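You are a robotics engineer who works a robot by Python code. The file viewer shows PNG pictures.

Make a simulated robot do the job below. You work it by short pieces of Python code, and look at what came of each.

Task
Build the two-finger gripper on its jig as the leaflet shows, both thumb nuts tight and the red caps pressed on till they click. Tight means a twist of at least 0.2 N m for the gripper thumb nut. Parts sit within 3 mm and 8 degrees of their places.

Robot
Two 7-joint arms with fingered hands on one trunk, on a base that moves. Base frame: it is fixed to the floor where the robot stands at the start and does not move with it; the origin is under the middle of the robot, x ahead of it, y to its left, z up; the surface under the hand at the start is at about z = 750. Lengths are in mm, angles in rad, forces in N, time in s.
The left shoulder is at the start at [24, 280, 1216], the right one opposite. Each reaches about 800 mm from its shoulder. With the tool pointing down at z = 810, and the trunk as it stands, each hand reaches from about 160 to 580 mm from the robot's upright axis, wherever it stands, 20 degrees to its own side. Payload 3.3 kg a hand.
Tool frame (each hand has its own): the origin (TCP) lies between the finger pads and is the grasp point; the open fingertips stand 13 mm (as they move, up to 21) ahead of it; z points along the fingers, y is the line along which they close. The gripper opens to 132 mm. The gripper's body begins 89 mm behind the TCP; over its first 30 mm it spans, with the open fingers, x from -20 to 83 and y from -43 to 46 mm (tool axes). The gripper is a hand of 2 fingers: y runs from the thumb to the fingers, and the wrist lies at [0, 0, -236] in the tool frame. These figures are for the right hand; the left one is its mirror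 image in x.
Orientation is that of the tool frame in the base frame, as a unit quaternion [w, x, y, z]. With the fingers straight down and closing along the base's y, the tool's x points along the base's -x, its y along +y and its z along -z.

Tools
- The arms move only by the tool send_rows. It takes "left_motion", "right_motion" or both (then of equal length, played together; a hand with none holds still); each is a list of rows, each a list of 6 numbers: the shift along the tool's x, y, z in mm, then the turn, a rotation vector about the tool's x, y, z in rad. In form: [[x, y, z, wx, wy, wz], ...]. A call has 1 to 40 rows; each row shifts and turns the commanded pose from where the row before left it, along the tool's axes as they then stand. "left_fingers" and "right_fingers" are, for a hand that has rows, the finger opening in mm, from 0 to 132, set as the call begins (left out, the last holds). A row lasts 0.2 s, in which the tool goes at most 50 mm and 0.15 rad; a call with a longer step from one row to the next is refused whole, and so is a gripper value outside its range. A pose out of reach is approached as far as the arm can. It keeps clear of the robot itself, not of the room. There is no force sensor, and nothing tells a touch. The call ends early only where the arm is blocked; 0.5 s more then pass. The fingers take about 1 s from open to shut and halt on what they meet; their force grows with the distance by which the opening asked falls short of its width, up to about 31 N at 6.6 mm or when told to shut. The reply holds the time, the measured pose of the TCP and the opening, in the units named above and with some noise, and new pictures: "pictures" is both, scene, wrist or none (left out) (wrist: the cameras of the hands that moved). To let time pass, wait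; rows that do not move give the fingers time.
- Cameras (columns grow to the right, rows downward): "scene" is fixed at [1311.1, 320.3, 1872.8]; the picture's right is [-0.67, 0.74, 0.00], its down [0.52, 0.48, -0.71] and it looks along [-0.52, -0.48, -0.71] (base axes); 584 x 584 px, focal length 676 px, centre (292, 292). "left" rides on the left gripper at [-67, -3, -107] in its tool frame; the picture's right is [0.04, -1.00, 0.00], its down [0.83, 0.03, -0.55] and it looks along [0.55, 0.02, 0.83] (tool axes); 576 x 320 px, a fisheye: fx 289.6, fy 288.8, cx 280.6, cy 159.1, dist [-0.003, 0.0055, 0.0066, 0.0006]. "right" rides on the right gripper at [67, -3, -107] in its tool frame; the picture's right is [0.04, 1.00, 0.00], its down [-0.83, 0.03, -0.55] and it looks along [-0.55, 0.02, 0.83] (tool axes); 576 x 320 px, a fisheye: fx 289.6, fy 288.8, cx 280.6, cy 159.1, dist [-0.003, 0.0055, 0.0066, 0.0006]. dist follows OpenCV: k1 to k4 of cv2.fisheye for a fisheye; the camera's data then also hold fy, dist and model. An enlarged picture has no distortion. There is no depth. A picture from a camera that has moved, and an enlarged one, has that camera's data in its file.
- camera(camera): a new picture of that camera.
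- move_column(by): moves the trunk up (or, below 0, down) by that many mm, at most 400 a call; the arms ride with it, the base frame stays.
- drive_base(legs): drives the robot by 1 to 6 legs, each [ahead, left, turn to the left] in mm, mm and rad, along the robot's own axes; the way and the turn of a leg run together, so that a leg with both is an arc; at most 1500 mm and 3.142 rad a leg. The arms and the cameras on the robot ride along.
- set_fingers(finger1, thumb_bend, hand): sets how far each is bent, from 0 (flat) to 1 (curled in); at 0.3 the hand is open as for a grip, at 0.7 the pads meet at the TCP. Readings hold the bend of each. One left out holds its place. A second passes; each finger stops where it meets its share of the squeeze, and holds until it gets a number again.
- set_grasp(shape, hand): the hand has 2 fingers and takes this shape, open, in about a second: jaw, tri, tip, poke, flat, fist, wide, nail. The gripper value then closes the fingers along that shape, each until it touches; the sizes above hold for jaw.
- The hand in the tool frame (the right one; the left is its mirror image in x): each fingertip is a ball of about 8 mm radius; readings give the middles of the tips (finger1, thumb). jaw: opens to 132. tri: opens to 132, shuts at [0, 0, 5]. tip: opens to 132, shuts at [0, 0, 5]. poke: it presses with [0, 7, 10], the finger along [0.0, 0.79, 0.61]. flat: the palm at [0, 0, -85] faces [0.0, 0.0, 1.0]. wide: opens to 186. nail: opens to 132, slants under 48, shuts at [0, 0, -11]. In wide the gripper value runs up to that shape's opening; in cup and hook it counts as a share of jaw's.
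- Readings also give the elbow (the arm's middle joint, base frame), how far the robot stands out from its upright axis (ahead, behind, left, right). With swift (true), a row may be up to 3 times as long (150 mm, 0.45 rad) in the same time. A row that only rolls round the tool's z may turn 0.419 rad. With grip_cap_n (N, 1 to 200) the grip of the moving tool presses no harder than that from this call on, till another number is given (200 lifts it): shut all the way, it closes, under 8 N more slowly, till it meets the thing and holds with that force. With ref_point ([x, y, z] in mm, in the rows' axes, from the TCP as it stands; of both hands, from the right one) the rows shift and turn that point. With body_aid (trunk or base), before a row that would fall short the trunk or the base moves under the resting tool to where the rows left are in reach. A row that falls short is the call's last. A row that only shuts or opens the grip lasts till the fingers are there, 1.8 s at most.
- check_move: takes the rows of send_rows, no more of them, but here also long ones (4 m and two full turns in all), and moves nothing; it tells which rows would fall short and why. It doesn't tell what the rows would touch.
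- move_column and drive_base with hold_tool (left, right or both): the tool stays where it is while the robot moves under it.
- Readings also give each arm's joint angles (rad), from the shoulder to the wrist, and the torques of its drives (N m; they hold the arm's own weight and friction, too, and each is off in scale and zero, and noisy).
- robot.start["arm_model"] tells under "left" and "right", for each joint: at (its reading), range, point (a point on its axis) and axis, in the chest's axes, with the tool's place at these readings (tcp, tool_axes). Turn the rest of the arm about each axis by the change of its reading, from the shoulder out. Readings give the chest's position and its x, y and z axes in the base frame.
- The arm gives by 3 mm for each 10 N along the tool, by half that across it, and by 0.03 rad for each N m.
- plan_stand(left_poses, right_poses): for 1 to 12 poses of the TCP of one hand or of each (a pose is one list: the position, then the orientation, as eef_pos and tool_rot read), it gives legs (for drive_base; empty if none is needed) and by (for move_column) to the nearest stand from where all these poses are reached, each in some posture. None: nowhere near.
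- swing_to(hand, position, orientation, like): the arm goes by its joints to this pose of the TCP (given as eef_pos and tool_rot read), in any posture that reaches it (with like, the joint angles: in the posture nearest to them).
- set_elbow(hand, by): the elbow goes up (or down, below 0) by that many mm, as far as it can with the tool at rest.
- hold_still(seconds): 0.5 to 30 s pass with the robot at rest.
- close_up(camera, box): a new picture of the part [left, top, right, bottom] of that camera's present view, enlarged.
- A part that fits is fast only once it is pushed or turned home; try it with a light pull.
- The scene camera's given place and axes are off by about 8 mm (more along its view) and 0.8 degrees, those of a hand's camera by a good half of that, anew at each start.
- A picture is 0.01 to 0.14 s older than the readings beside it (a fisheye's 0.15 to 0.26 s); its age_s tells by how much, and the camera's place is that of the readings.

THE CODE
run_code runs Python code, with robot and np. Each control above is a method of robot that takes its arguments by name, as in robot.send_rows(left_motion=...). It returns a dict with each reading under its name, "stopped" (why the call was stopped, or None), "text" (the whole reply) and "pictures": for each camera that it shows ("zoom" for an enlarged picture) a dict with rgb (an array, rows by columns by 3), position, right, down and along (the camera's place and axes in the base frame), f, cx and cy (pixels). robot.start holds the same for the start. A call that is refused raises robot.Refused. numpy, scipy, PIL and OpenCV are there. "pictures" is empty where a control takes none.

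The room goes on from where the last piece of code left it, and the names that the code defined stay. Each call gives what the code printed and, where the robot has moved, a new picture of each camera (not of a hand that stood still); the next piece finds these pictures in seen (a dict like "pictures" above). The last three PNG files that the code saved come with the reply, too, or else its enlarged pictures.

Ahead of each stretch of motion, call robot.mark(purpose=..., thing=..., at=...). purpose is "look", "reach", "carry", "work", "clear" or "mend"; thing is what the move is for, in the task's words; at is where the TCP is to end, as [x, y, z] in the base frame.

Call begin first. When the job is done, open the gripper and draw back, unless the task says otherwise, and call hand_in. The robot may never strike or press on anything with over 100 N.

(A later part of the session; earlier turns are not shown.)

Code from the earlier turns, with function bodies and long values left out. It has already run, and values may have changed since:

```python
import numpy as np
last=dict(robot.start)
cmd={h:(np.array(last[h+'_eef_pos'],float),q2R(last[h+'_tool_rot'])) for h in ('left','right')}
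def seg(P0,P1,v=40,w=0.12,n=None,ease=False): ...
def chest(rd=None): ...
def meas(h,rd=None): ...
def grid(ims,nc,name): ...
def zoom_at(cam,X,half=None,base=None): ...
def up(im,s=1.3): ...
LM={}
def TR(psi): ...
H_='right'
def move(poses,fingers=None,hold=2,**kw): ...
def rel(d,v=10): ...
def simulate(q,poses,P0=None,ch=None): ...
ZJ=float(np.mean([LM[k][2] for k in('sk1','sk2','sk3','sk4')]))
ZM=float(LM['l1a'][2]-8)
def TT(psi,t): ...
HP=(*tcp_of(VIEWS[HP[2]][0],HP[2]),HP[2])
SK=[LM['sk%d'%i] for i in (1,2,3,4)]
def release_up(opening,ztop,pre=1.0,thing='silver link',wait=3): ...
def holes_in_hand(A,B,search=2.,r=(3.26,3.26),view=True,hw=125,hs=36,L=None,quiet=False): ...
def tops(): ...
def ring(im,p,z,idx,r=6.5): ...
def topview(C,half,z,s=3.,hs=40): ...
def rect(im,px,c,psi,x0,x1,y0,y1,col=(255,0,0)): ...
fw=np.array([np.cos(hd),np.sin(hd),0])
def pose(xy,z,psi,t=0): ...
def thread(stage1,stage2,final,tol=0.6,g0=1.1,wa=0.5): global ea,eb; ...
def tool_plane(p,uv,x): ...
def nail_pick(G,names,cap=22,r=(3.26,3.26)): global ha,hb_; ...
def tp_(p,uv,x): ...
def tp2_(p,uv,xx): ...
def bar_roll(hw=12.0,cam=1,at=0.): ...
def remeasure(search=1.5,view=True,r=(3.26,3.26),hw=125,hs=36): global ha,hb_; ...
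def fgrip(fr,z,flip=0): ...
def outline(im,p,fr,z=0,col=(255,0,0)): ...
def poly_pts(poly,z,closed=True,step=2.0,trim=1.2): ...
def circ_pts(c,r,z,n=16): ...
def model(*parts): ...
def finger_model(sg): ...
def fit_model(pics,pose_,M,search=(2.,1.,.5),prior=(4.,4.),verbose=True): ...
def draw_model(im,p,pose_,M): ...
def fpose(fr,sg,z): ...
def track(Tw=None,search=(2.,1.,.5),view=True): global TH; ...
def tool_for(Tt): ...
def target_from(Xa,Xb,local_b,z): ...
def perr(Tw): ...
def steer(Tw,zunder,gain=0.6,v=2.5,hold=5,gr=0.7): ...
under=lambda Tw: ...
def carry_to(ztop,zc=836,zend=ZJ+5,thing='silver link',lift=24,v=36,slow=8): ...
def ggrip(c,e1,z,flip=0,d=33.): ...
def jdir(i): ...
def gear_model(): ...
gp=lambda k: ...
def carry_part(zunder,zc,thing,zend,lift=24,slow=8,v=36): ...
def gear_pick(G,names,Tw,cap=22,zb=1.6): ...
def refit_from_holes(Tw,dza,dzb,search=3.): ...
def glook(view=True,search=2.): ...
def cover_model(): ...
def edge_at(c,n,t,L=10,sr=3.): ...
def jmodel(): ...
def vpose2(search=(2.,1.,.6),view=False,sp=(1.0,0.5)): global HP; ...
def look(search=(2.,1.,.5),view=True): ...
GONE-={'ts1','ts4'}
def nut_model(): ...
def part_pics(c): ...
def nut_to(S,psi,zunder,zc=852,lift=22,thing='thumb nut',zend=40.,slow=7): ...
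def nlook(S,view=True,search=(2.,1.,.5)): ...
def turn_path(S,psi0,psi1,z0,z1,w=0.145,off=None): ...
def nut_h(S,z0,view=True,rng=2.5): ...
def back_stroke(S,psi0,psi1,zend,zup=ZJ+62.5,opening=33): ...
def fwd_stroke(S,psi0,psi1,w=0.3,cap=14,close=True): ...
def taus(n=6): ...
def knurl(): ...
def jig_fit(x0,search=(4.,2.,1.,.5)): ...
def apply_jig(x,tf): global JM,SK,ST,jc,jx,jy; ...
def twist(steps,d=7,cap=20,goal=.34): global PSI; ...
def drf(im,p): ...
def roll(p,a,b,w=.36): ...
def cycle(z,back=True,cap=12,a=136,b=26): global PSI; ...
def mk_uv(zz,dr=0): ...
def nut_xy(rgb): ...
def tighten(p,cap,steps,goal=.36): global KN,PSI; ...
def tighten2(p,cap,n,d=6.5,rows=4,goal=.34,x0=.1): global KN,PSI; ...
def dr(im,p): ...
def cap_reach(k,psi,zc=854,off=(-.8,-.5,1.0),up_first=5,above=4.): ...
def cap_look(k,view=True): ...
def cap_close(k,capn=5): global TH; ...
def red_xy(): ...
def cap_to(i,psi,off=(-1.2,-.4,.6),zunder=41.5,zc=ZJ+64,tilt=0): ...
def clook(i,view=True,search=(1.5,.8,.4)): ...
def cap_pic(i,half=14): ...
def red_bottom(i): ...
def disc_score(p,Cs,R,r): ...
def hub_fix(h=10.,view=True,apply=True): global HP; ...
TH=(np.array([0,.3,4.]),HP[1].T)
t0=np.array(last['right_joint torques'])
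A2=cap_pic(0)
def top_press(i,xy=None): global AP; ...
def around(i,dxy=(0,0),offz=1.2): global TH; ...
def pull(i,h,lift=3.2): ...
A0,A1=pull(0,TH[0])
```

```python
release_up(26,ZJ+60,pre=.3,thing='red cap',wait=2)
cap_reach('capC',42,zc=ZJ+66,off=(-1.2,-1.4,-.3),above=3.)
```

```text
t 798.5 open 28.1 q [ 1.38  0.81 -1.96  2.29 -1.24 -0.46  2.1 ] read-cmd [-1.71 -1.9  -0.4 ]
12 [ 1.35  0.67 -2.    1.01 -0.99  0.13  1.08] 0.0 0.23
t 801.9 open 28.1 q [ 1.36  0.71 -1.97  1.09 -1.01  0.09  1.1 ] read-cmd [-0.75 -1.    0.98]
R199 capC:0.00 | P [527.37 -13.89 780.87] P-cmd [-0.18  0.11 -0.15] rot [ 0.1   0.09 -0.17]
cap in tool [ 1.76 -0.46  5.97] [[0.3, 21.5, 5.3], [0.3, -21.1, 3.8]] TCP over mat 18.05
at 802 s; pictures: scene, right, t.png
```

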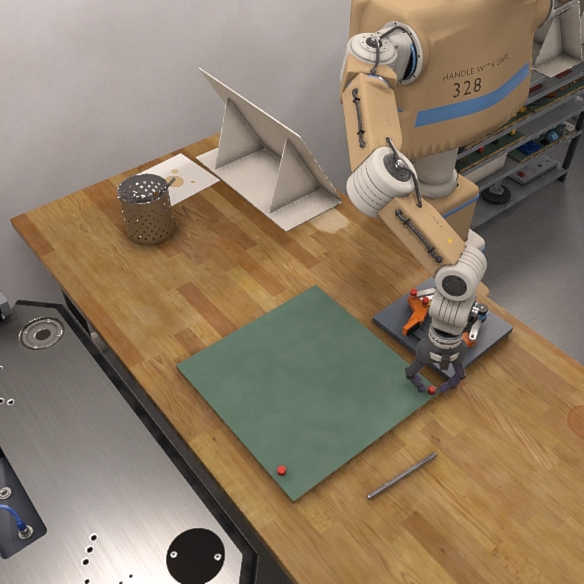

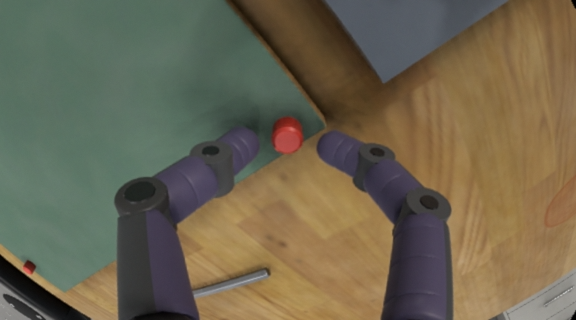

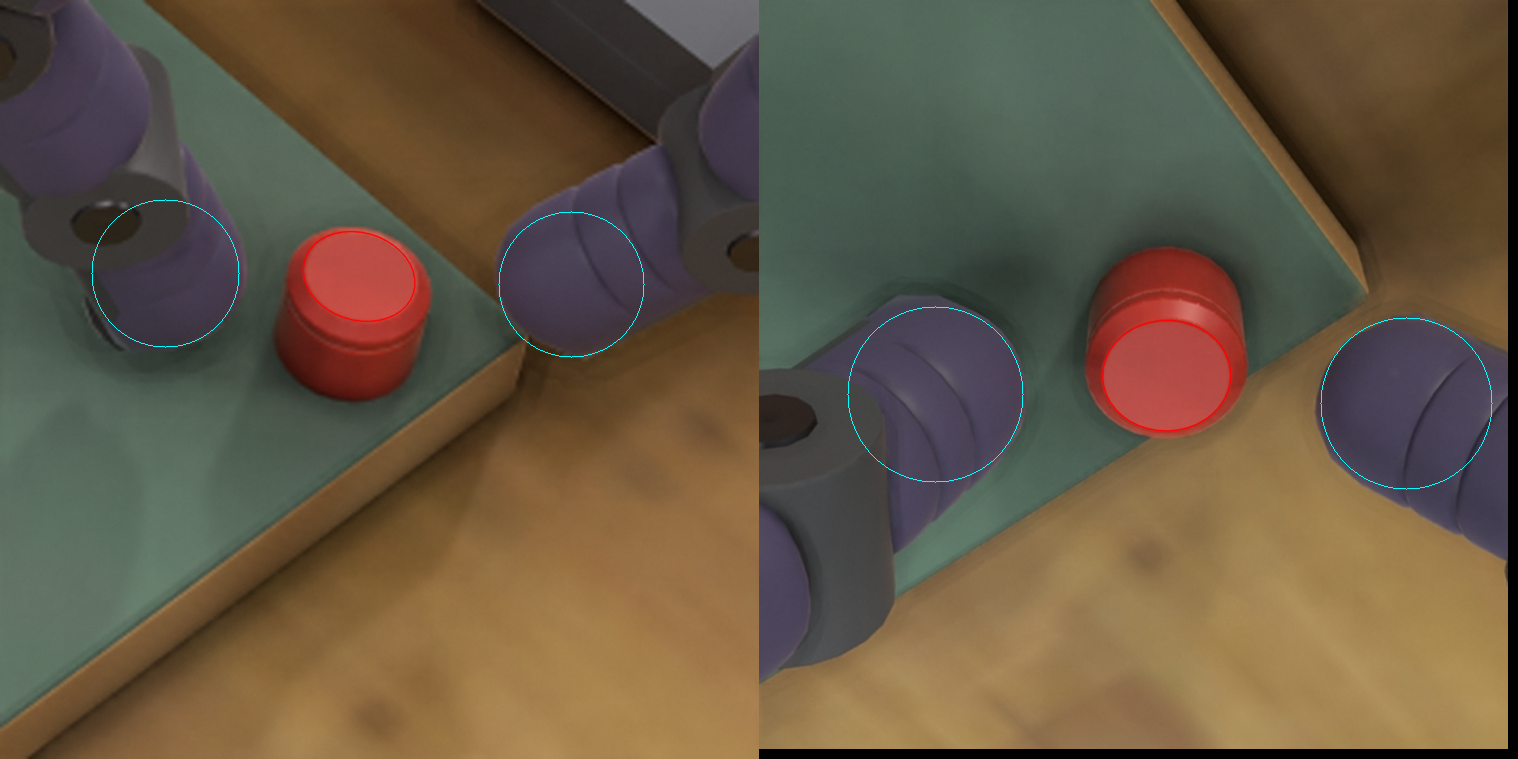

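```python
def cap_in(k,view=False):
    cap_look(k,view=False); hub_fix(h=9.4,view=view); h=HP[1].T@(LM[k]-HP[0]); print('=> cap in tool',h,'TCP over mat %.2f'%(HP[0][2]-ZM)); return h
h=cap_in('capC')
p0,R0=cmd[H_]; p1=p0+R0@np.array([.75*h[0],.7*h[1],h[2]-2.8])
move(seg((p0,R0),(p1,R0),v=1.4),hold=3); h=cap_in('capC',True)
```

```text
R200 capC:0.00 | P [527.37 -13.89 780.87] P-cmd [-0.18  0.11 -0.15] rot [ 0.1   0.09 -0.17]
cap in tool [ 1.77 -0.46  5.97] [[0.3, 21.5, 5.3], [0.3, -21.1, 3.8]] TCP over mat 18.05
hubs [(array([  9.4,  36.2, -12.2]), 3.5), (array([  9.4, -31. , -15.9]), 3.7)] shift [[-1.2, 0.4, 1.28], [-1.4, -0.2, 1.29]]
=> cap in tool [ 1.12 -0.46  7.1 ] TCP over mat 19.18
t 803.4 open 26.1 q [ 1.35  0.71 -1.96  1.08 -1.    0.08  1.1 ] read-cmd [-1.74 -1.5   0.18]
R201 capC:0.02 capD:0.02 | P [525.91 -15.96 777.14] P-cmd [-1.24 -1.16  0.42] rot [ 0.18 -0.01 -0.16]
cap in tool [-0.7   0.12  2.24] [[0.3, 21.5, 5.3], [-0.1, -20.9, 4.8]] TCP over mat 14.32
hubs [(array([  9.4,  36. , -12.2]), 3.5), (array([  9.4, -30.9, -15.9]), 3.7)] shift [[-0.1, 0.6, 1.28], [0.1, -0.0, 1.3]]
=> cap in tool [-0.7   0.12  2.24] TCP over mat 14.32
at 803 s; pictures: scene, right, h.png
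```

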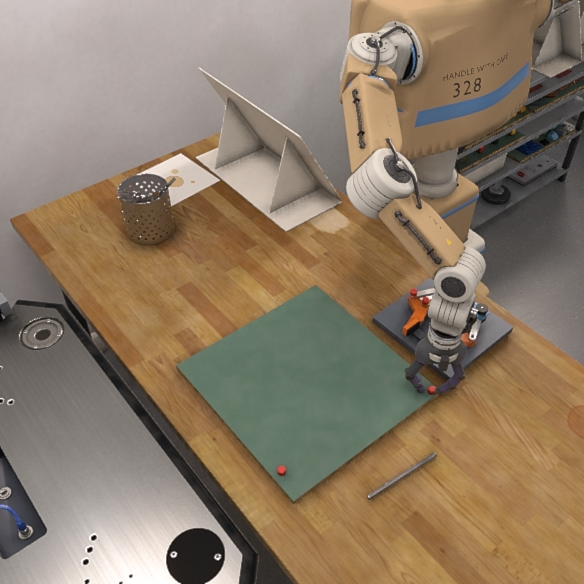

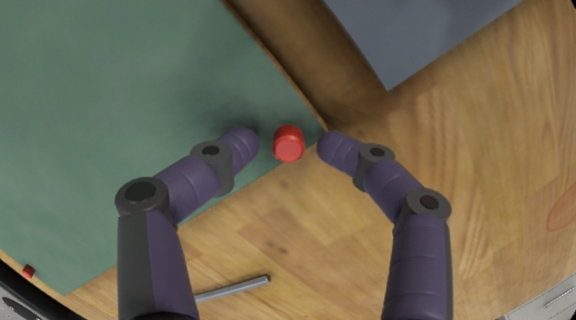

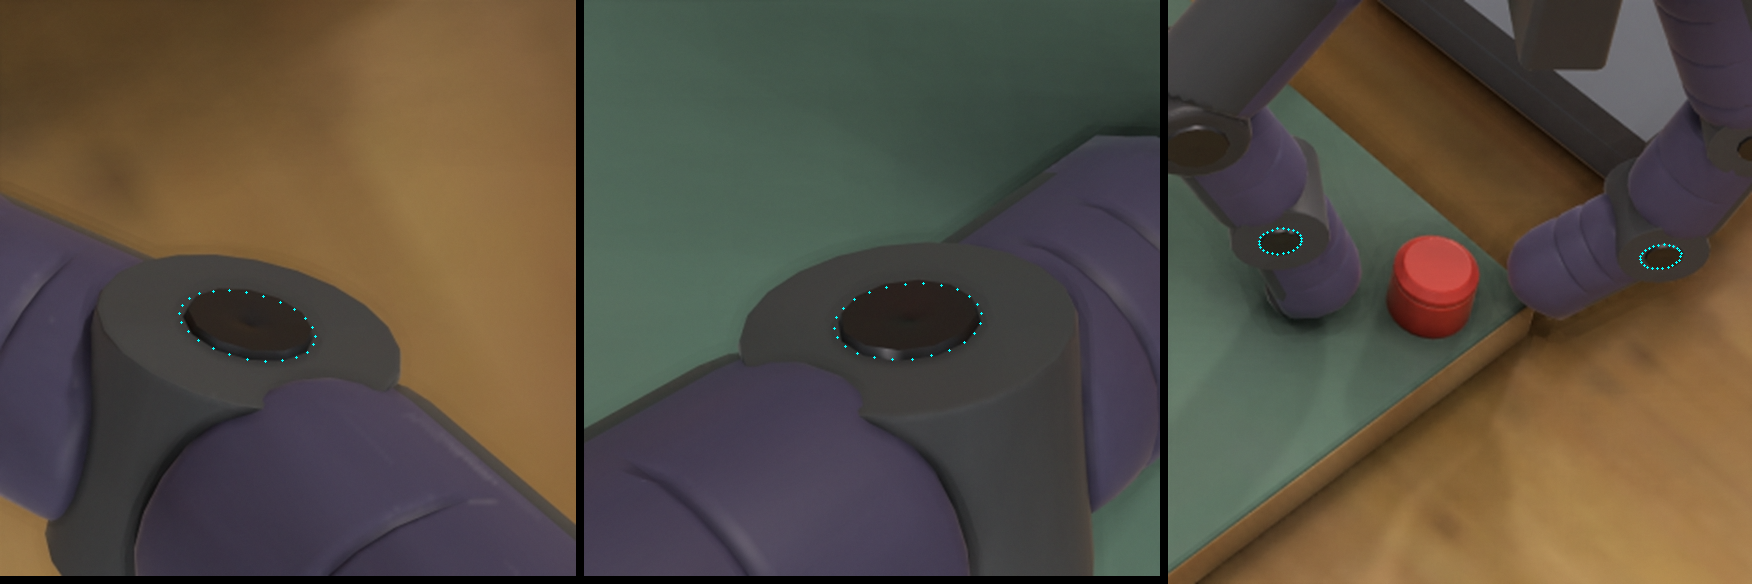

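```python
p0,R0=cmd[H_]; p1=p0+R0@np.array([-.45,0,-.55])
move([(p1,R0)],hold=3); h=cap_in('capC')
def grab(k,h):
    global TH
    move([cmd[H_]],fingers=0,hold=0,grip_cap_n=5); GONE.add(k); print(last['right_fingertips'])
    y=np.mean(last['right_fingertips'],0)[1]; TH=(np.array([h[0],y+.3,h[2]+.2]),HP[1].T)
    grid([up(zoom_at('scene',LM[k],20)['rgb'],1.3),up(zoom_at('right',LM[k],60)['rgb'],1.3)],2,'t.png')
if abs(h[0])<.45 and 2.5<h[2]<3.25: grab('capC',h)
```

```text
t 804.7 open 26.4 q [ 1.35  0.71 -1.97  1.08 -1.    0.08  1.1 ] read-cmd [ 0.02 -2.2  -0.17]
R202 capC:0.00 | P [527.14 -16.13 777.46] P-cmd [-0.34 -1.63  0.19] rot [ 0.11  0.03 -0.24]
cap in tool [0.11 1.07 2.56] [[0.3, 21.5, 5.3], [-0.1, -20.9, 4.8]] TCP over mat 14.64
hubs [(array([  9.4,  36. , -12.2]), 3.5), (array([  9.4, -30.8, -16. ]), 3.7)] shift [[-0.1, 0.5, 1.33], [0.1, -0.2, 1.33]]
=> cap in tool [0.11 1.07 2.56] TCP over mat 14.64
t 806.0 open 9.0 q [ 1.35  0.71 -1.97  1.08 -1.    0.08  1.1 ] read-cmd [-0.08 -2.1  -0.07]
[[-0.2, 15.3, 6.1], [-0.3, -12.7, 4.3]]
at 806 s; pictures: scene, right, t.png
```

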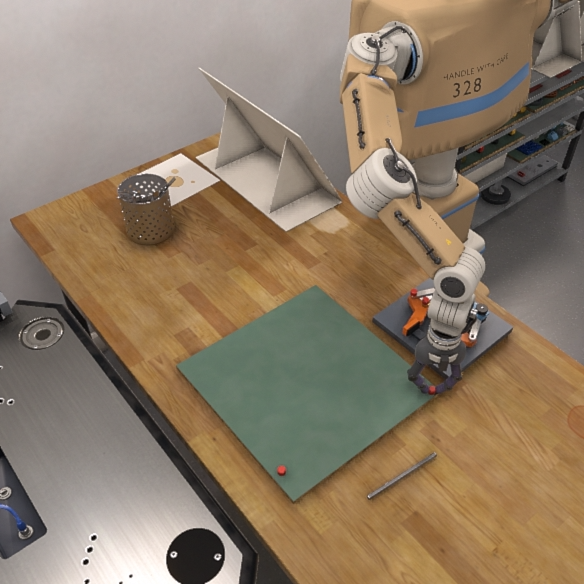

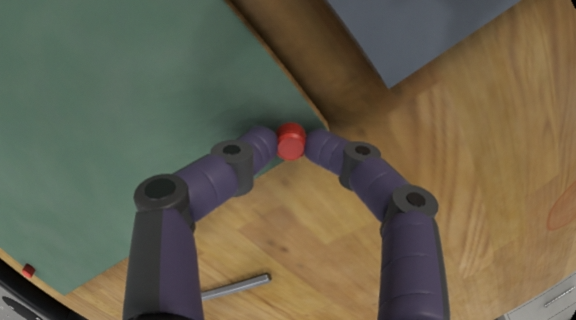

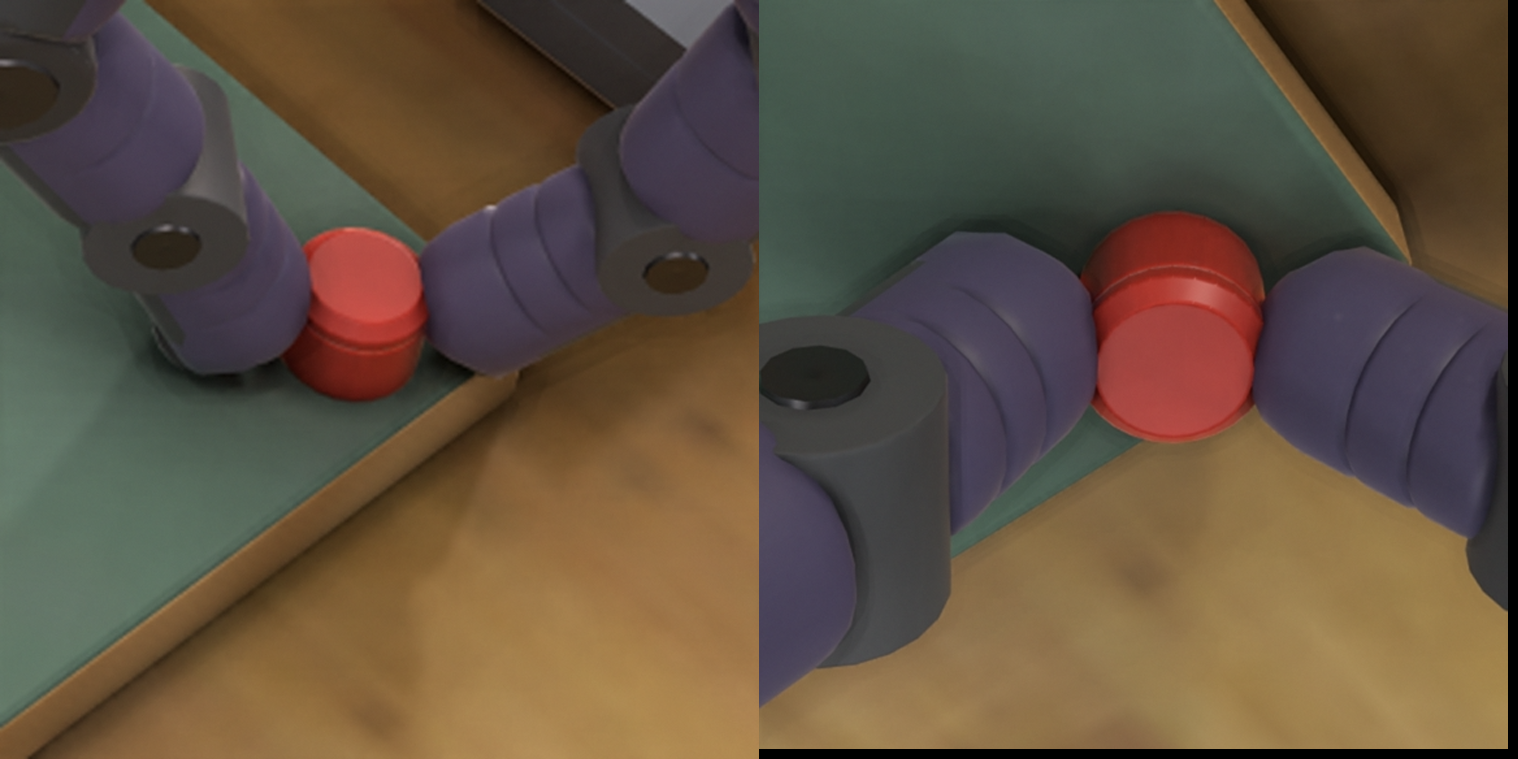

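```python
GONE.add('tp3'); TH=(np.array([TH[0][0],1.1,TH[0][2]]),TH[1])
if cap_to(2,42,off=(-1.5,-.7,1.2),zunder=39.6,zc=ZJ+66): Tw,e=clook(2)
```

```text
t 806.6 open 9.2 q [ 1.37  0.73 -1.96  1.12 -1.02  0.07  1.11] read-cmd [-1.58 -1.7  -0.07]
cap in picture [309.5 301.2 228.1] [311.7 301.7 225.9]
12 [ 1.41  0.65 -1.85  1.7  -1.21 -0.18  1.7 ] 0.0 0.24
t 810.1 open 9.3 q [ 1.42  0.66 -1.87  1.73 -1.19 -0.2   1.72] read-cmd [ 0.73 -2.48 -1.16]
[264.8 206.7 367.7]
R203 ['tp4'] edges 154/165 | P [372.99 -55.35 824.11] shift [-0.18 -0.93  1.28] P-cmd [-1.18 -0.93  0.05] rot [ 0.11 -0.08 -0.17]
  model fit d [-0.    0.26 -0.28 -0.46 -0.52 -0.33] inliers ['49/72', '42/72']
  part at [372.13 -54.29 821.07] over jig 50.2 tilt [-0.62  0.45] in hand [-0.06  1.35  3.04]
  underside err [ 0.41 -0.01] over jig 38.17 tips [[-0.2, 15.3, 6.1], [-0.3, -12.7, 4.3]] tau [13.26, 0.17, 5.15, 1.85, -0.13, -0.08, -0.03]
at 810 s; pictures: scene, right, t.png
```

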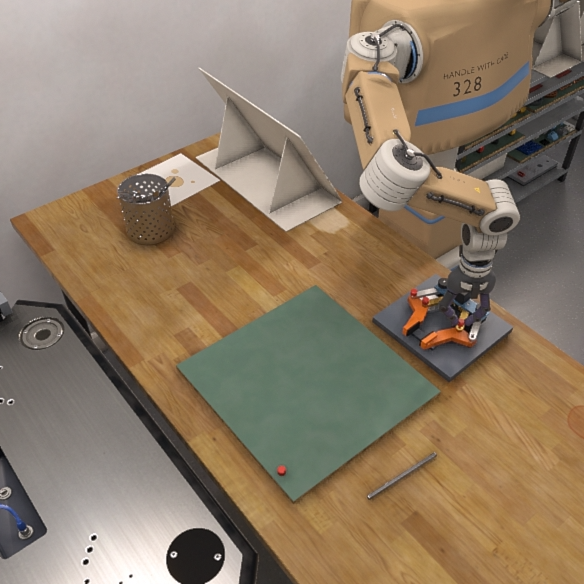

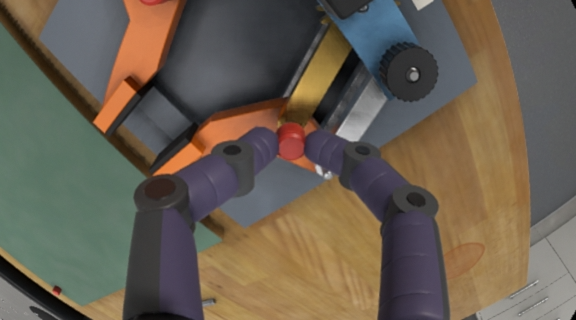

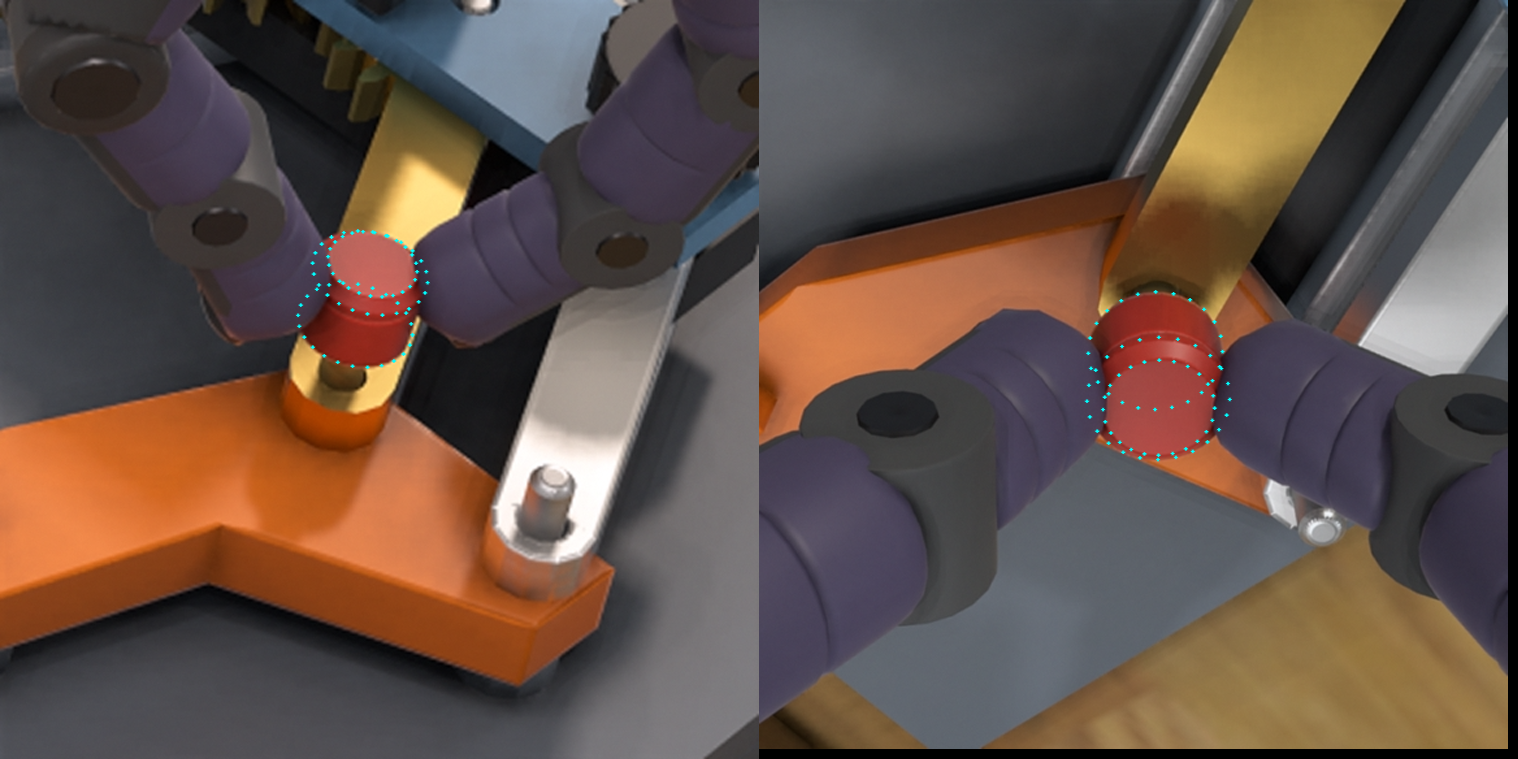

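```python
p0,R0=cmd[H_]; p1=p0+[-.25,0,-.6]
move([(p1,R0)]+seg((p1,R0),(p1-[0,0,4.2],R0),v=1.4),hold=1); Tw,e=clook(2)
```

```text
t 811.2 open 9.3 q [ 1.41  0.65 -1.87  1.72 -1.18 -0.2   1.71] read-cmd [-0.32 -0.58 -2.36]
R204 ['nt2'] edges 145/165 | P [372.65 -55.63 820.95] shift [ 0.02 -0.81  1.95] P-cmd [-1.27 -1.2   1.68] rot [ 0.07 -0.02 -0.15]
  model fit d [ 0.31  0.35 -0.75  0.38  0.07  1.29] inliers ['44/72', '43/72']
  part at [372.1  -54.26 817.16] over jig 46.3 tilt [-0.51  0.1 ] in hand [-0.5   1.38  3.79]
  underside err [0.36 0.1 ] over jig 34.26 tips [[-0.2, 15.3, 6.1], [-0.3, -12.7, 4.3]] tau [13.39, 0.06, 5.1, 1.76, -0.07, -0.16, -0.03]
at 811 s; pictures: scene, right, t.png
```

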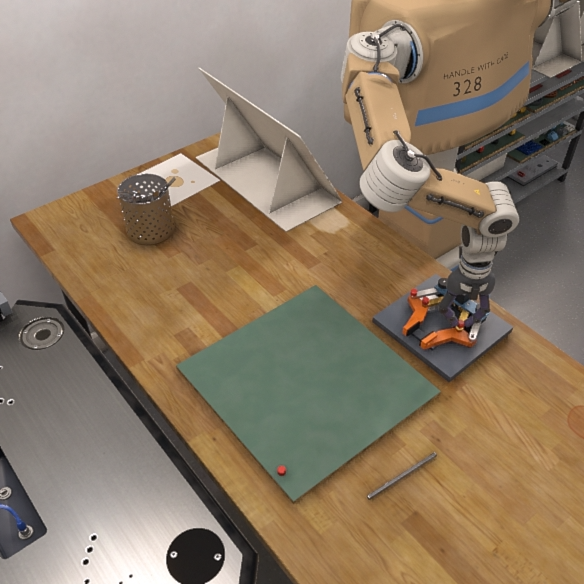

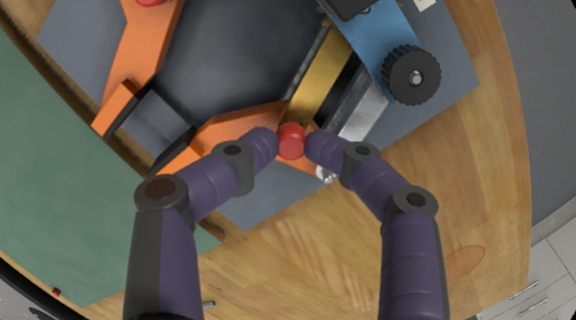

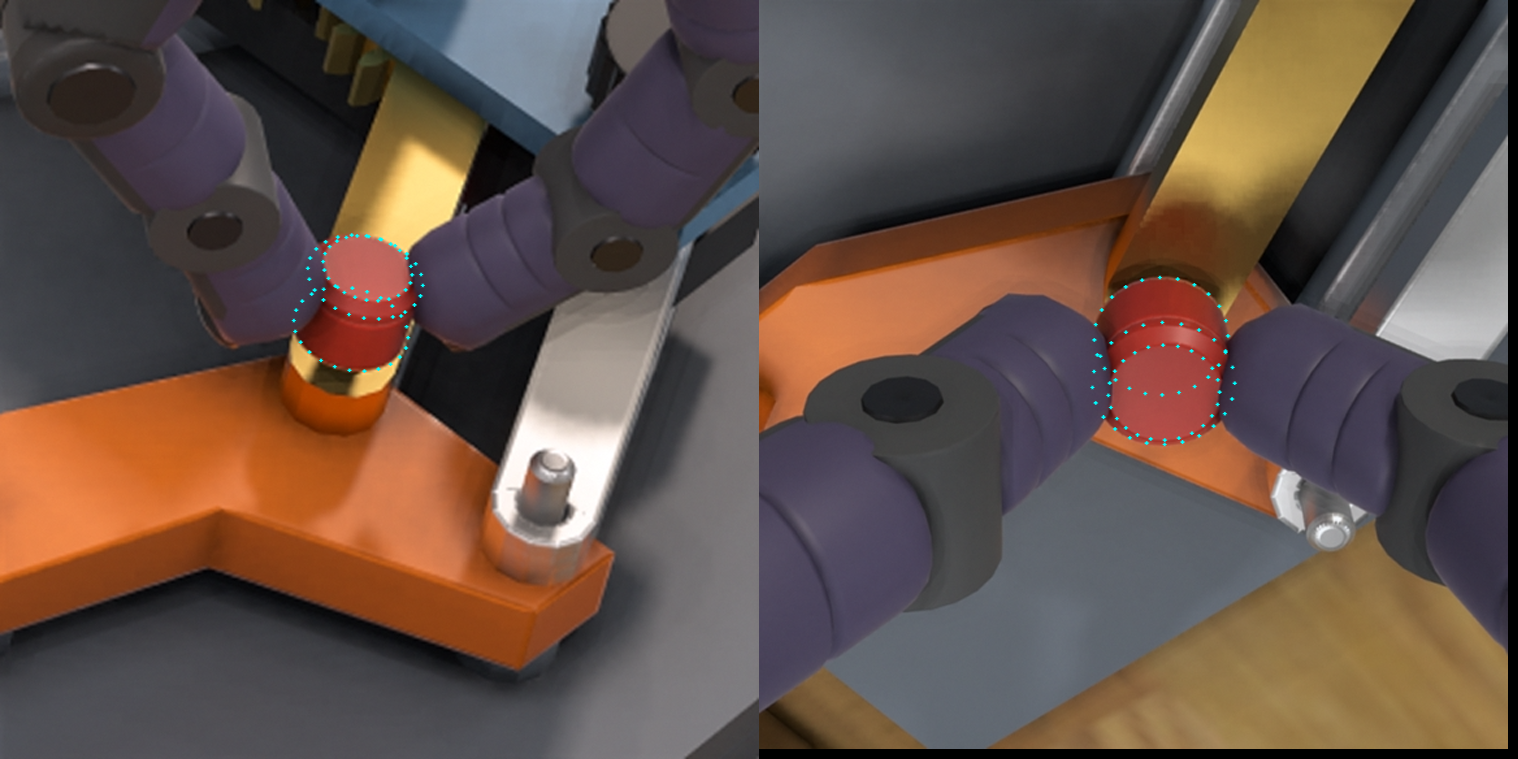

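```python
def seat_and_press(i,down,dxy,ztop=51.,zpress=38.3):
    global AP
    robot.mark(purpose='work',thing='red cap',at=[float(x) for x in cmd[H_][0]-[0,0,down]])
    move(rel([0,0,-down],v=1.7),hold=0); p0,R0=cmd[H_]; xy=p0[:2]+dxy; A=cap_pic(i)
    move([(p0+[0,0,.5],R0)]+seg((p0+[0,0,.5],R0),(np.r_[xy,ZJ+ztop],R0),v=3.5),fingers=21,hold=0)
    move([cmd[H_]],fingers=0,hold=0,grip_cap_n=20); t=np.array(last['right_fingertips']); print('  tips',t.tolist()); B=cap_pic(i)
    if t[0,1]-t[1,1]>19.5 or abs(t[0,1]+t[1,1])>5: print('fingers not shut on top'); grid([A,B],2,'p.png'); return False
    t0=np.array(last['right_joint torques'])
    move(seg(cmd[H_],(np.r_[xy,ZJ+zpress],R0),v=2.4),hold=0); print('  give %.1f'%(meas(H_)[0][2]-cmd[H_][0][2]),np.array(last['right_joint torques'])-t0,last['right_fingertips'])
    AP=cap_pic(i); grid([A,B,AP],3,'p.png')
    move(seg(cmd[H_],(np.r_[xy,ZJ+49.6],R0),v=4),hold=0,grip_cap_n=5); return True
if seat_and_press(2,6.2,(cmd[H_][1]@np.array([0,1.0,0]))[:2]+[-.2,0]): Tw=around(2,offz=1.6)
```

```text
t 812.2 open 9.1 q [ 1.4   0.65 -1.87  1.71 -1.17 -0.21  1.71] read-cmd [-0.12 -1.38  0.94]
t 813.9 open 20.3 q [ 1.41  0.65 -1.87  1.72 -1.19 -0.2   1.72] read-cmd [-0.25 -2.32 -0.4 ]
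t 815.2 open 0.3 q [ 1.41  0.65 -1.86  1.72 -1.2  -0.2   1.72] read-cmd [-0.25 -1.82  0.4 ]
  tips [[-0.5, 8.4, 5.1], [0.6, -7.6, 3.5]]
t 816.9 open 0.0 q [ 1.41  0.65 -1.86  1.7  -1.19 -0.2   1.71] read-cmd [-0.55 -2.02 12.3 ]
  give 12.3 [-8.98 -1.46 -4.31 -1.35  1.33 -0.22  0.04] [[0.1, 8.8, 5.6], [-0.5, -6.2, 4.9]]
t 818.0 open 0.0 q [ 1.41  0.65 -1.86  1.72 -1.2  -0.2   1.72] read-cmd [ 0.25 -1.52  1.  ]
t 820.1 open 24.5 q [ 1.39  0.65 -1.87  1.7  -1.18 -0.21  1.7 ] read-cmd [-0.05 -3.02 -0.7 ]
R205 ['nt2'] edges 152/166 | P [372.15 -55.14 812.69] shift [-0.11  0.1   0.4 ] P-cmd [-0.89 -1.46  0.19] rot [ 0.1  -0.03 -0.18]
  model fit d [ 0.12 -0.35  0.14 -0.37  0.33 -4.65] inliers ['55/72', '50/72']
  part at [372.   -54.7  811.54] over jig 40.6 tilt [0.35 0.36] in hand [-0.18  0.43  1.15]
at 820 s; pictures: scene, right, p.png, t.png
```

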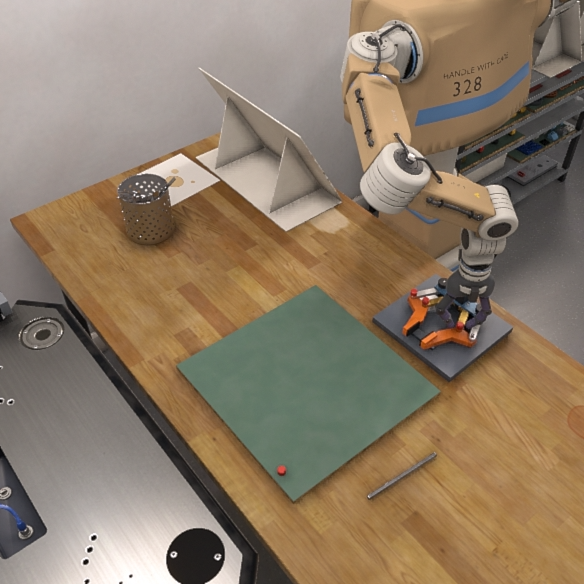

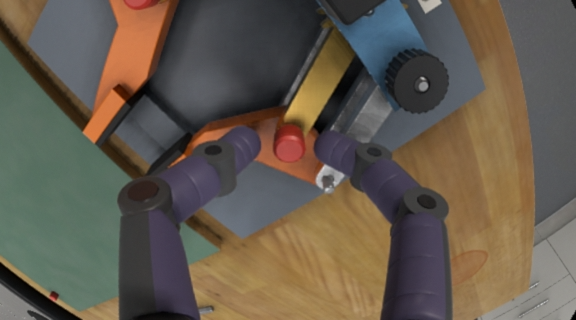

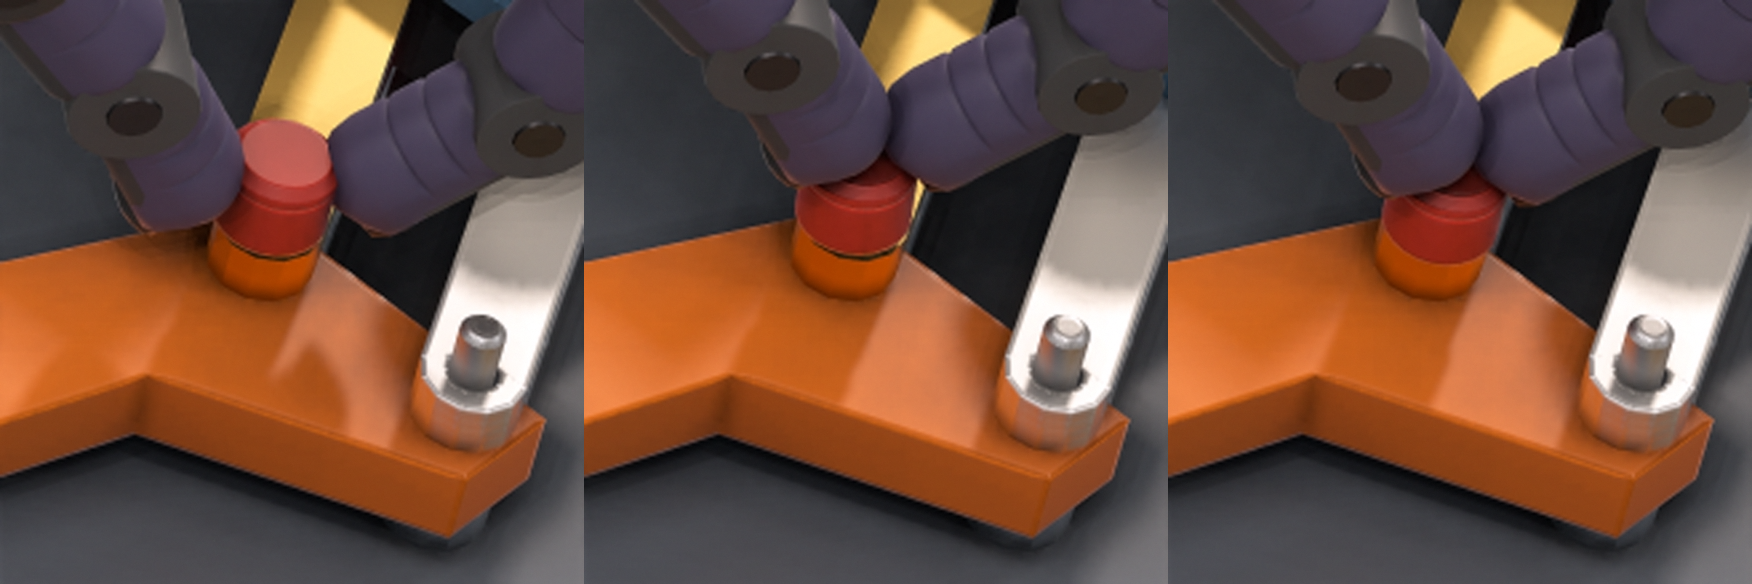

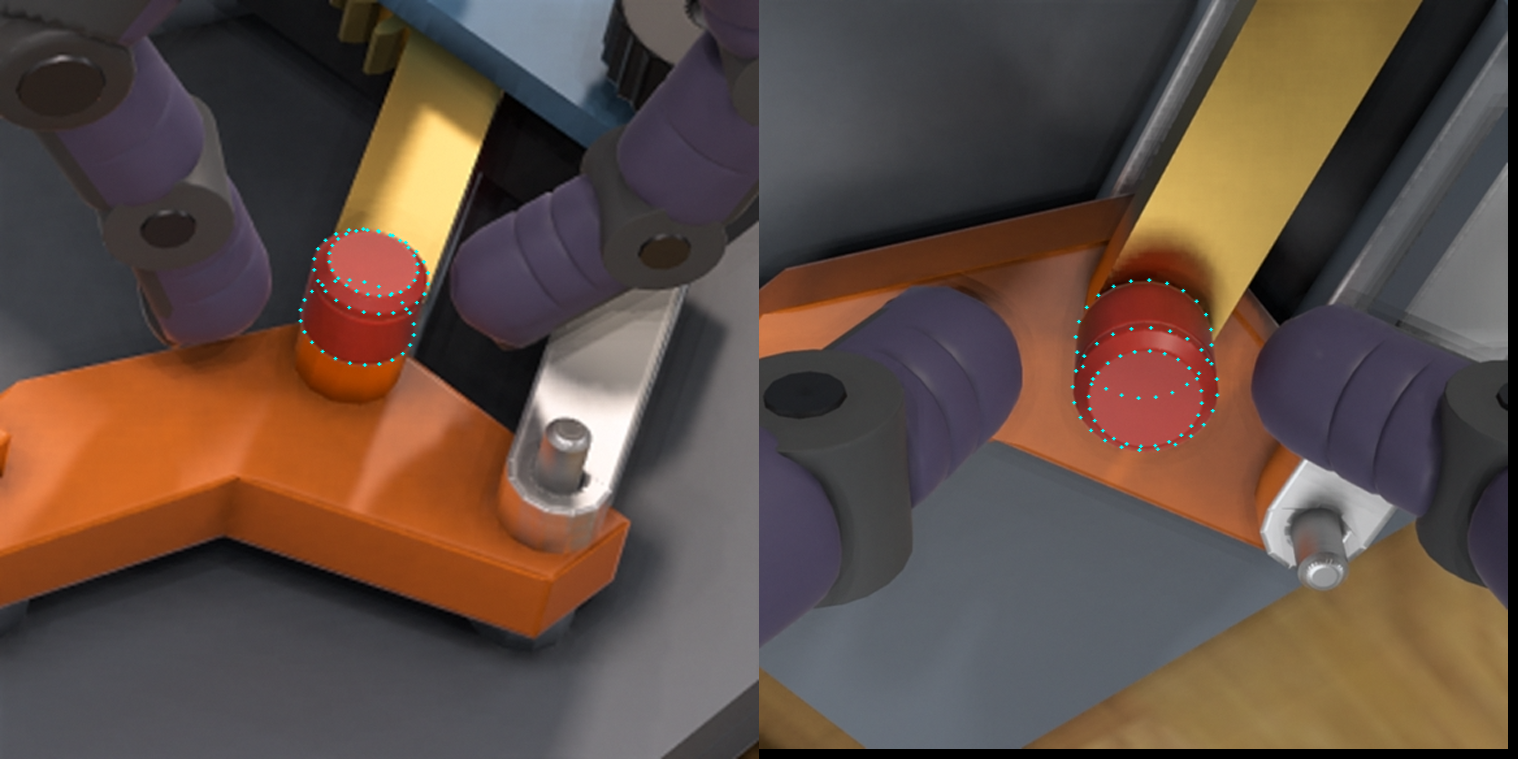

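```python
A0,A1=pull(2,TH[0],lift=3.6)
```

```text
t 820.5 open 24.5 q [ 1.39  0.65 -1.87  1.7  -1.18 -0.21  1.7 ] read-cmd [ 0.36 -2.97 -0.6 ]
t 821.6 open 12.1 q [ 1.39  0.65 -1.87  1.7  -1.18 -0.21  1.7 ] read-cmd [ 0.46 -2.97 -0.9 ]
[[-0.1, 14.3, 4.9], [-0.1, -14.1, 3.4]] [13.17 -0.08  5.11  1.44 -0.08 -0.1  -0.03]
t 822.9 open 10.2 q [ 1.39  0.65 -1.86  1.71 -1.19 -0.21  1.71] read-cmd [ 0.26 -2.27 -1.5 ]
[[0.1, 13.1, 5.6], [0.1, -13.4, 4.7]] [1.76 0.96 0.79 0.95 0.05 0.03 0.05]
at 823 s; pictures: scene, right, t.png
```

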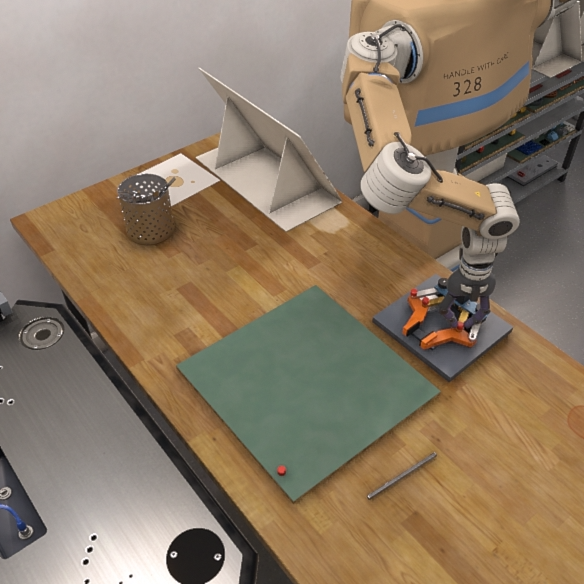

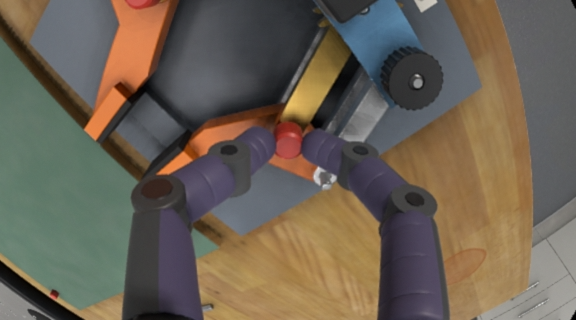

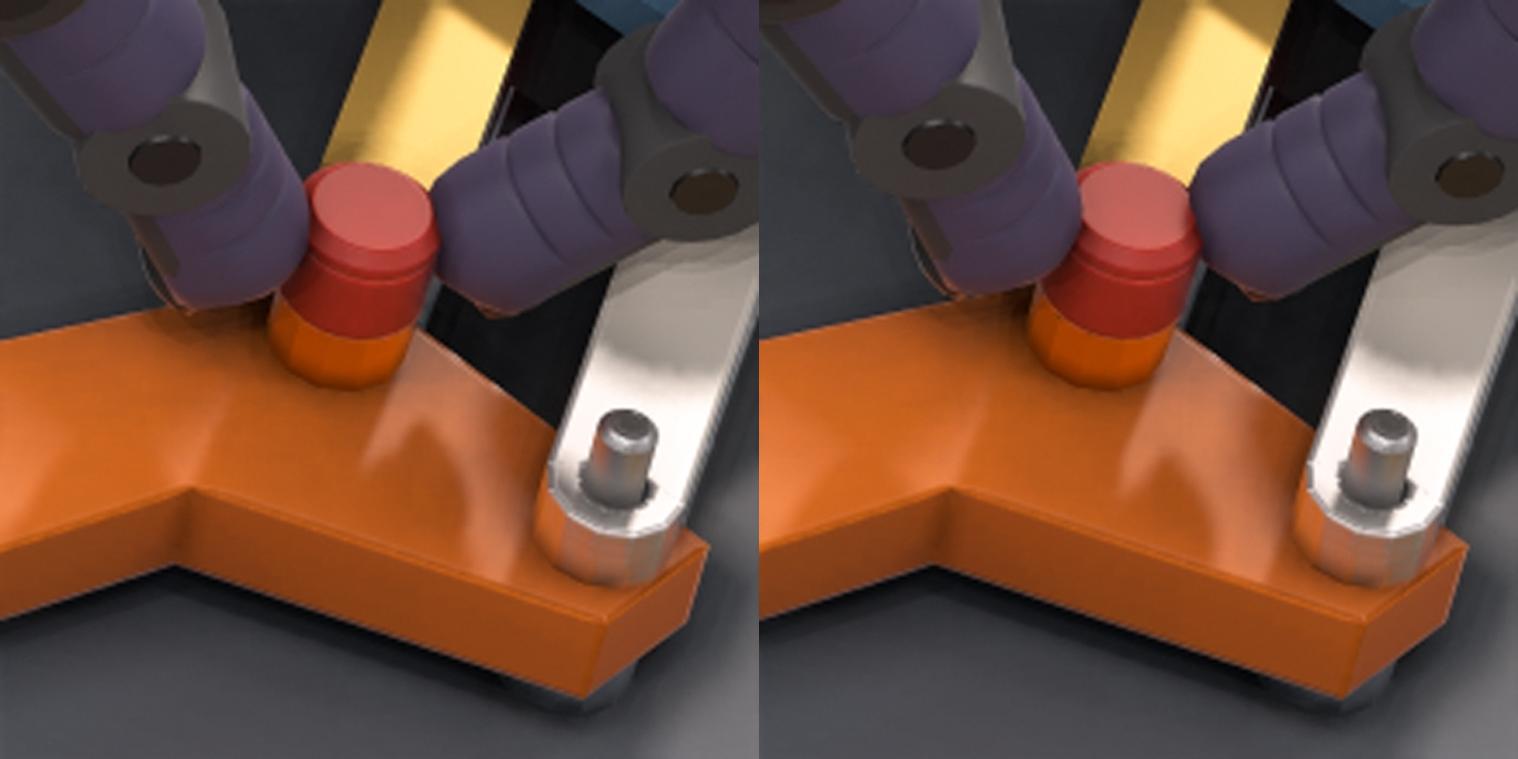

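```python
release_up(26,ZJ+62,pre=.3,thing='red cap',wait=2)
c=LM['capD']; q=np.array(last['right_joint angles']); ch=chest(); print(ch[0],last['robot x, y, heading'],last['stands out'],fw)
def test(fwd,psi,tilt,dz=0,left=0):
    lf=np.array([-fw[1],fw[0],0]); sh=np.r_[fw[:2],0]*fwd+lf*left+[0,0,dz]; ch2=(ch[0]+sh,ch[1]); P0=(cmd[H_][0]+sh*[1,1,0],cmd[H_][1])
    P=np.r_[c[:2],ZM+15]; path=seg(P0,(P+[0,0,60],TT(psi,tilt)),v=40)+seg((P+[0,0,60],TT(psi,tilt)),(P,TT(psi,tilt)),v=20)
    o,w,mm=simulate(q,path,P0,ch2); return o[-1],w,mm
print(TT(42,15)[:,2])
for fwd in(0,130,200,260):
    for psi,tilt in((30,0),(30,15),(30,-15),(30,25),(30,-25)):
        o,w,mm=test(fwd,psi,tilt); print(fwd,psi,tilt,o,round(w,1),round(mm,2))
from scipy.spatial.transform import Rotation as Rot
def pl(P,R): x,y,z,w=Rot.from_matrix(R).as_quat(); return [float(a) for a in P]+[float(w),float(x),float(y),float(z)]
print(robot.plan_stand(right_poses=[pl(np.r_[c[:2],ZM+15],TR(42))])['text'])
print(robot.plan_stand(right_poses=[pl(np.r_[c[:2],ZM+15],TR(42)),pl(np.r_[SK[3][:2],ZJ+43],TR(42))])['text'])
```

```text
t 824.8 open 25.7 q [ 1.43  0.66 -1.84  1.75 -1.23 -0.19  1.74] read-cmd [-1.34 -2.57 -0.  ]
[  40.3 -355.2 1256.4] [39.6, -363.7, 1.404] [499.0, 308.0, 340.0, 509.0] [0.17 0.98 0.  ]
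[ 0.19  0.17 -0.97]
0 30 0 [ 1.15  0.76 -2.57  0.1  -0.51  1.12  0.92] 116.5 0.0
0 30 15 [ 0.99  0.78 -2.57  0.03 -0.21  0.9   1.24] 52.6 0.0
0 30 -15 [ 1.21  0.74 -2.57  0.15 -0.57  1.3   0.87] 177.5 0.0
0 30 25 [ 0.93  0.83 -2.53  0.12  0.    0.59  1.47] 15.6 0.0
0 30 -25 [ 1.09  0.78 -2.57  0.08  0.12  1.55  1.51] 217.5 0.0
130 30 0 [ 0.94  0.97 -2.57  0.15 -0.27  1.13  1.06] 47.9 0.0
130 30 15 [ 1.01  1.23 -2.05  0.68 -0.42  0.41  0.77] 0.0 0.26
130 30 -15 [ 0.88  0.96 -2.57  0.04  0.1   1.47  1.39] 109.1 0.0
130 30 25 [ 1.08  1.37 -2.19  1.01 -0.2   0.08  0.87] 0.0 0.26
130 30 -25 [ 0.94  0.96 -2.57  0.07  0.06  1.52  1.37] 151.2 0.0
200 30 0 [ 0.78  1.14 -2.39  0.29 -0.01  0.98  1.19] 11.3 0.17
200 30 15 [ 1.08  1.43 -2.27  0.96 -0.23  0.31  0.83] 0.0 0.26
200 30 -15 [ 0.83  1.08 -2.57  0.12  0.03  1.39  1.29] 66.1 0.0
200 30 25 [ 1.18  1.5  -2.45  1.17 -0.02  0.03  0.87] 0.0 0.12
200 30 -25 [ 0.91  1.04 -2.57  0.13 -0.13  1.51  1.14] 125.5 0.0
260 30 0 [ 0.73  1.28 -2.07  0.49 -0.36  0.83  0.75] 0.0 0.26
260 30 15 [ 1.23  1.54 -2.57  1.08 -0.06  0.28  0.86] 0.0 0.0
260 30 -15 [ 0.5   1.21 -2.21  0.23  0.04  1.26  1.2 ] 67.0 0.02
260 30 25 [ 1.13  1.59 -2.57  1.23  0.16  0.02  0.87] 0.0 0.0
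260 30 -25 [ 0.76  1.26 -2.37  0.39  0.19  1.37  1.37] 89.7 0.0
legs: None
by: None
legs: [[1050.0, -450.0, 0.0], [0.0, 0.0, -1.571]]
by: -200.0
at 825 s; pictures: scene, right
```

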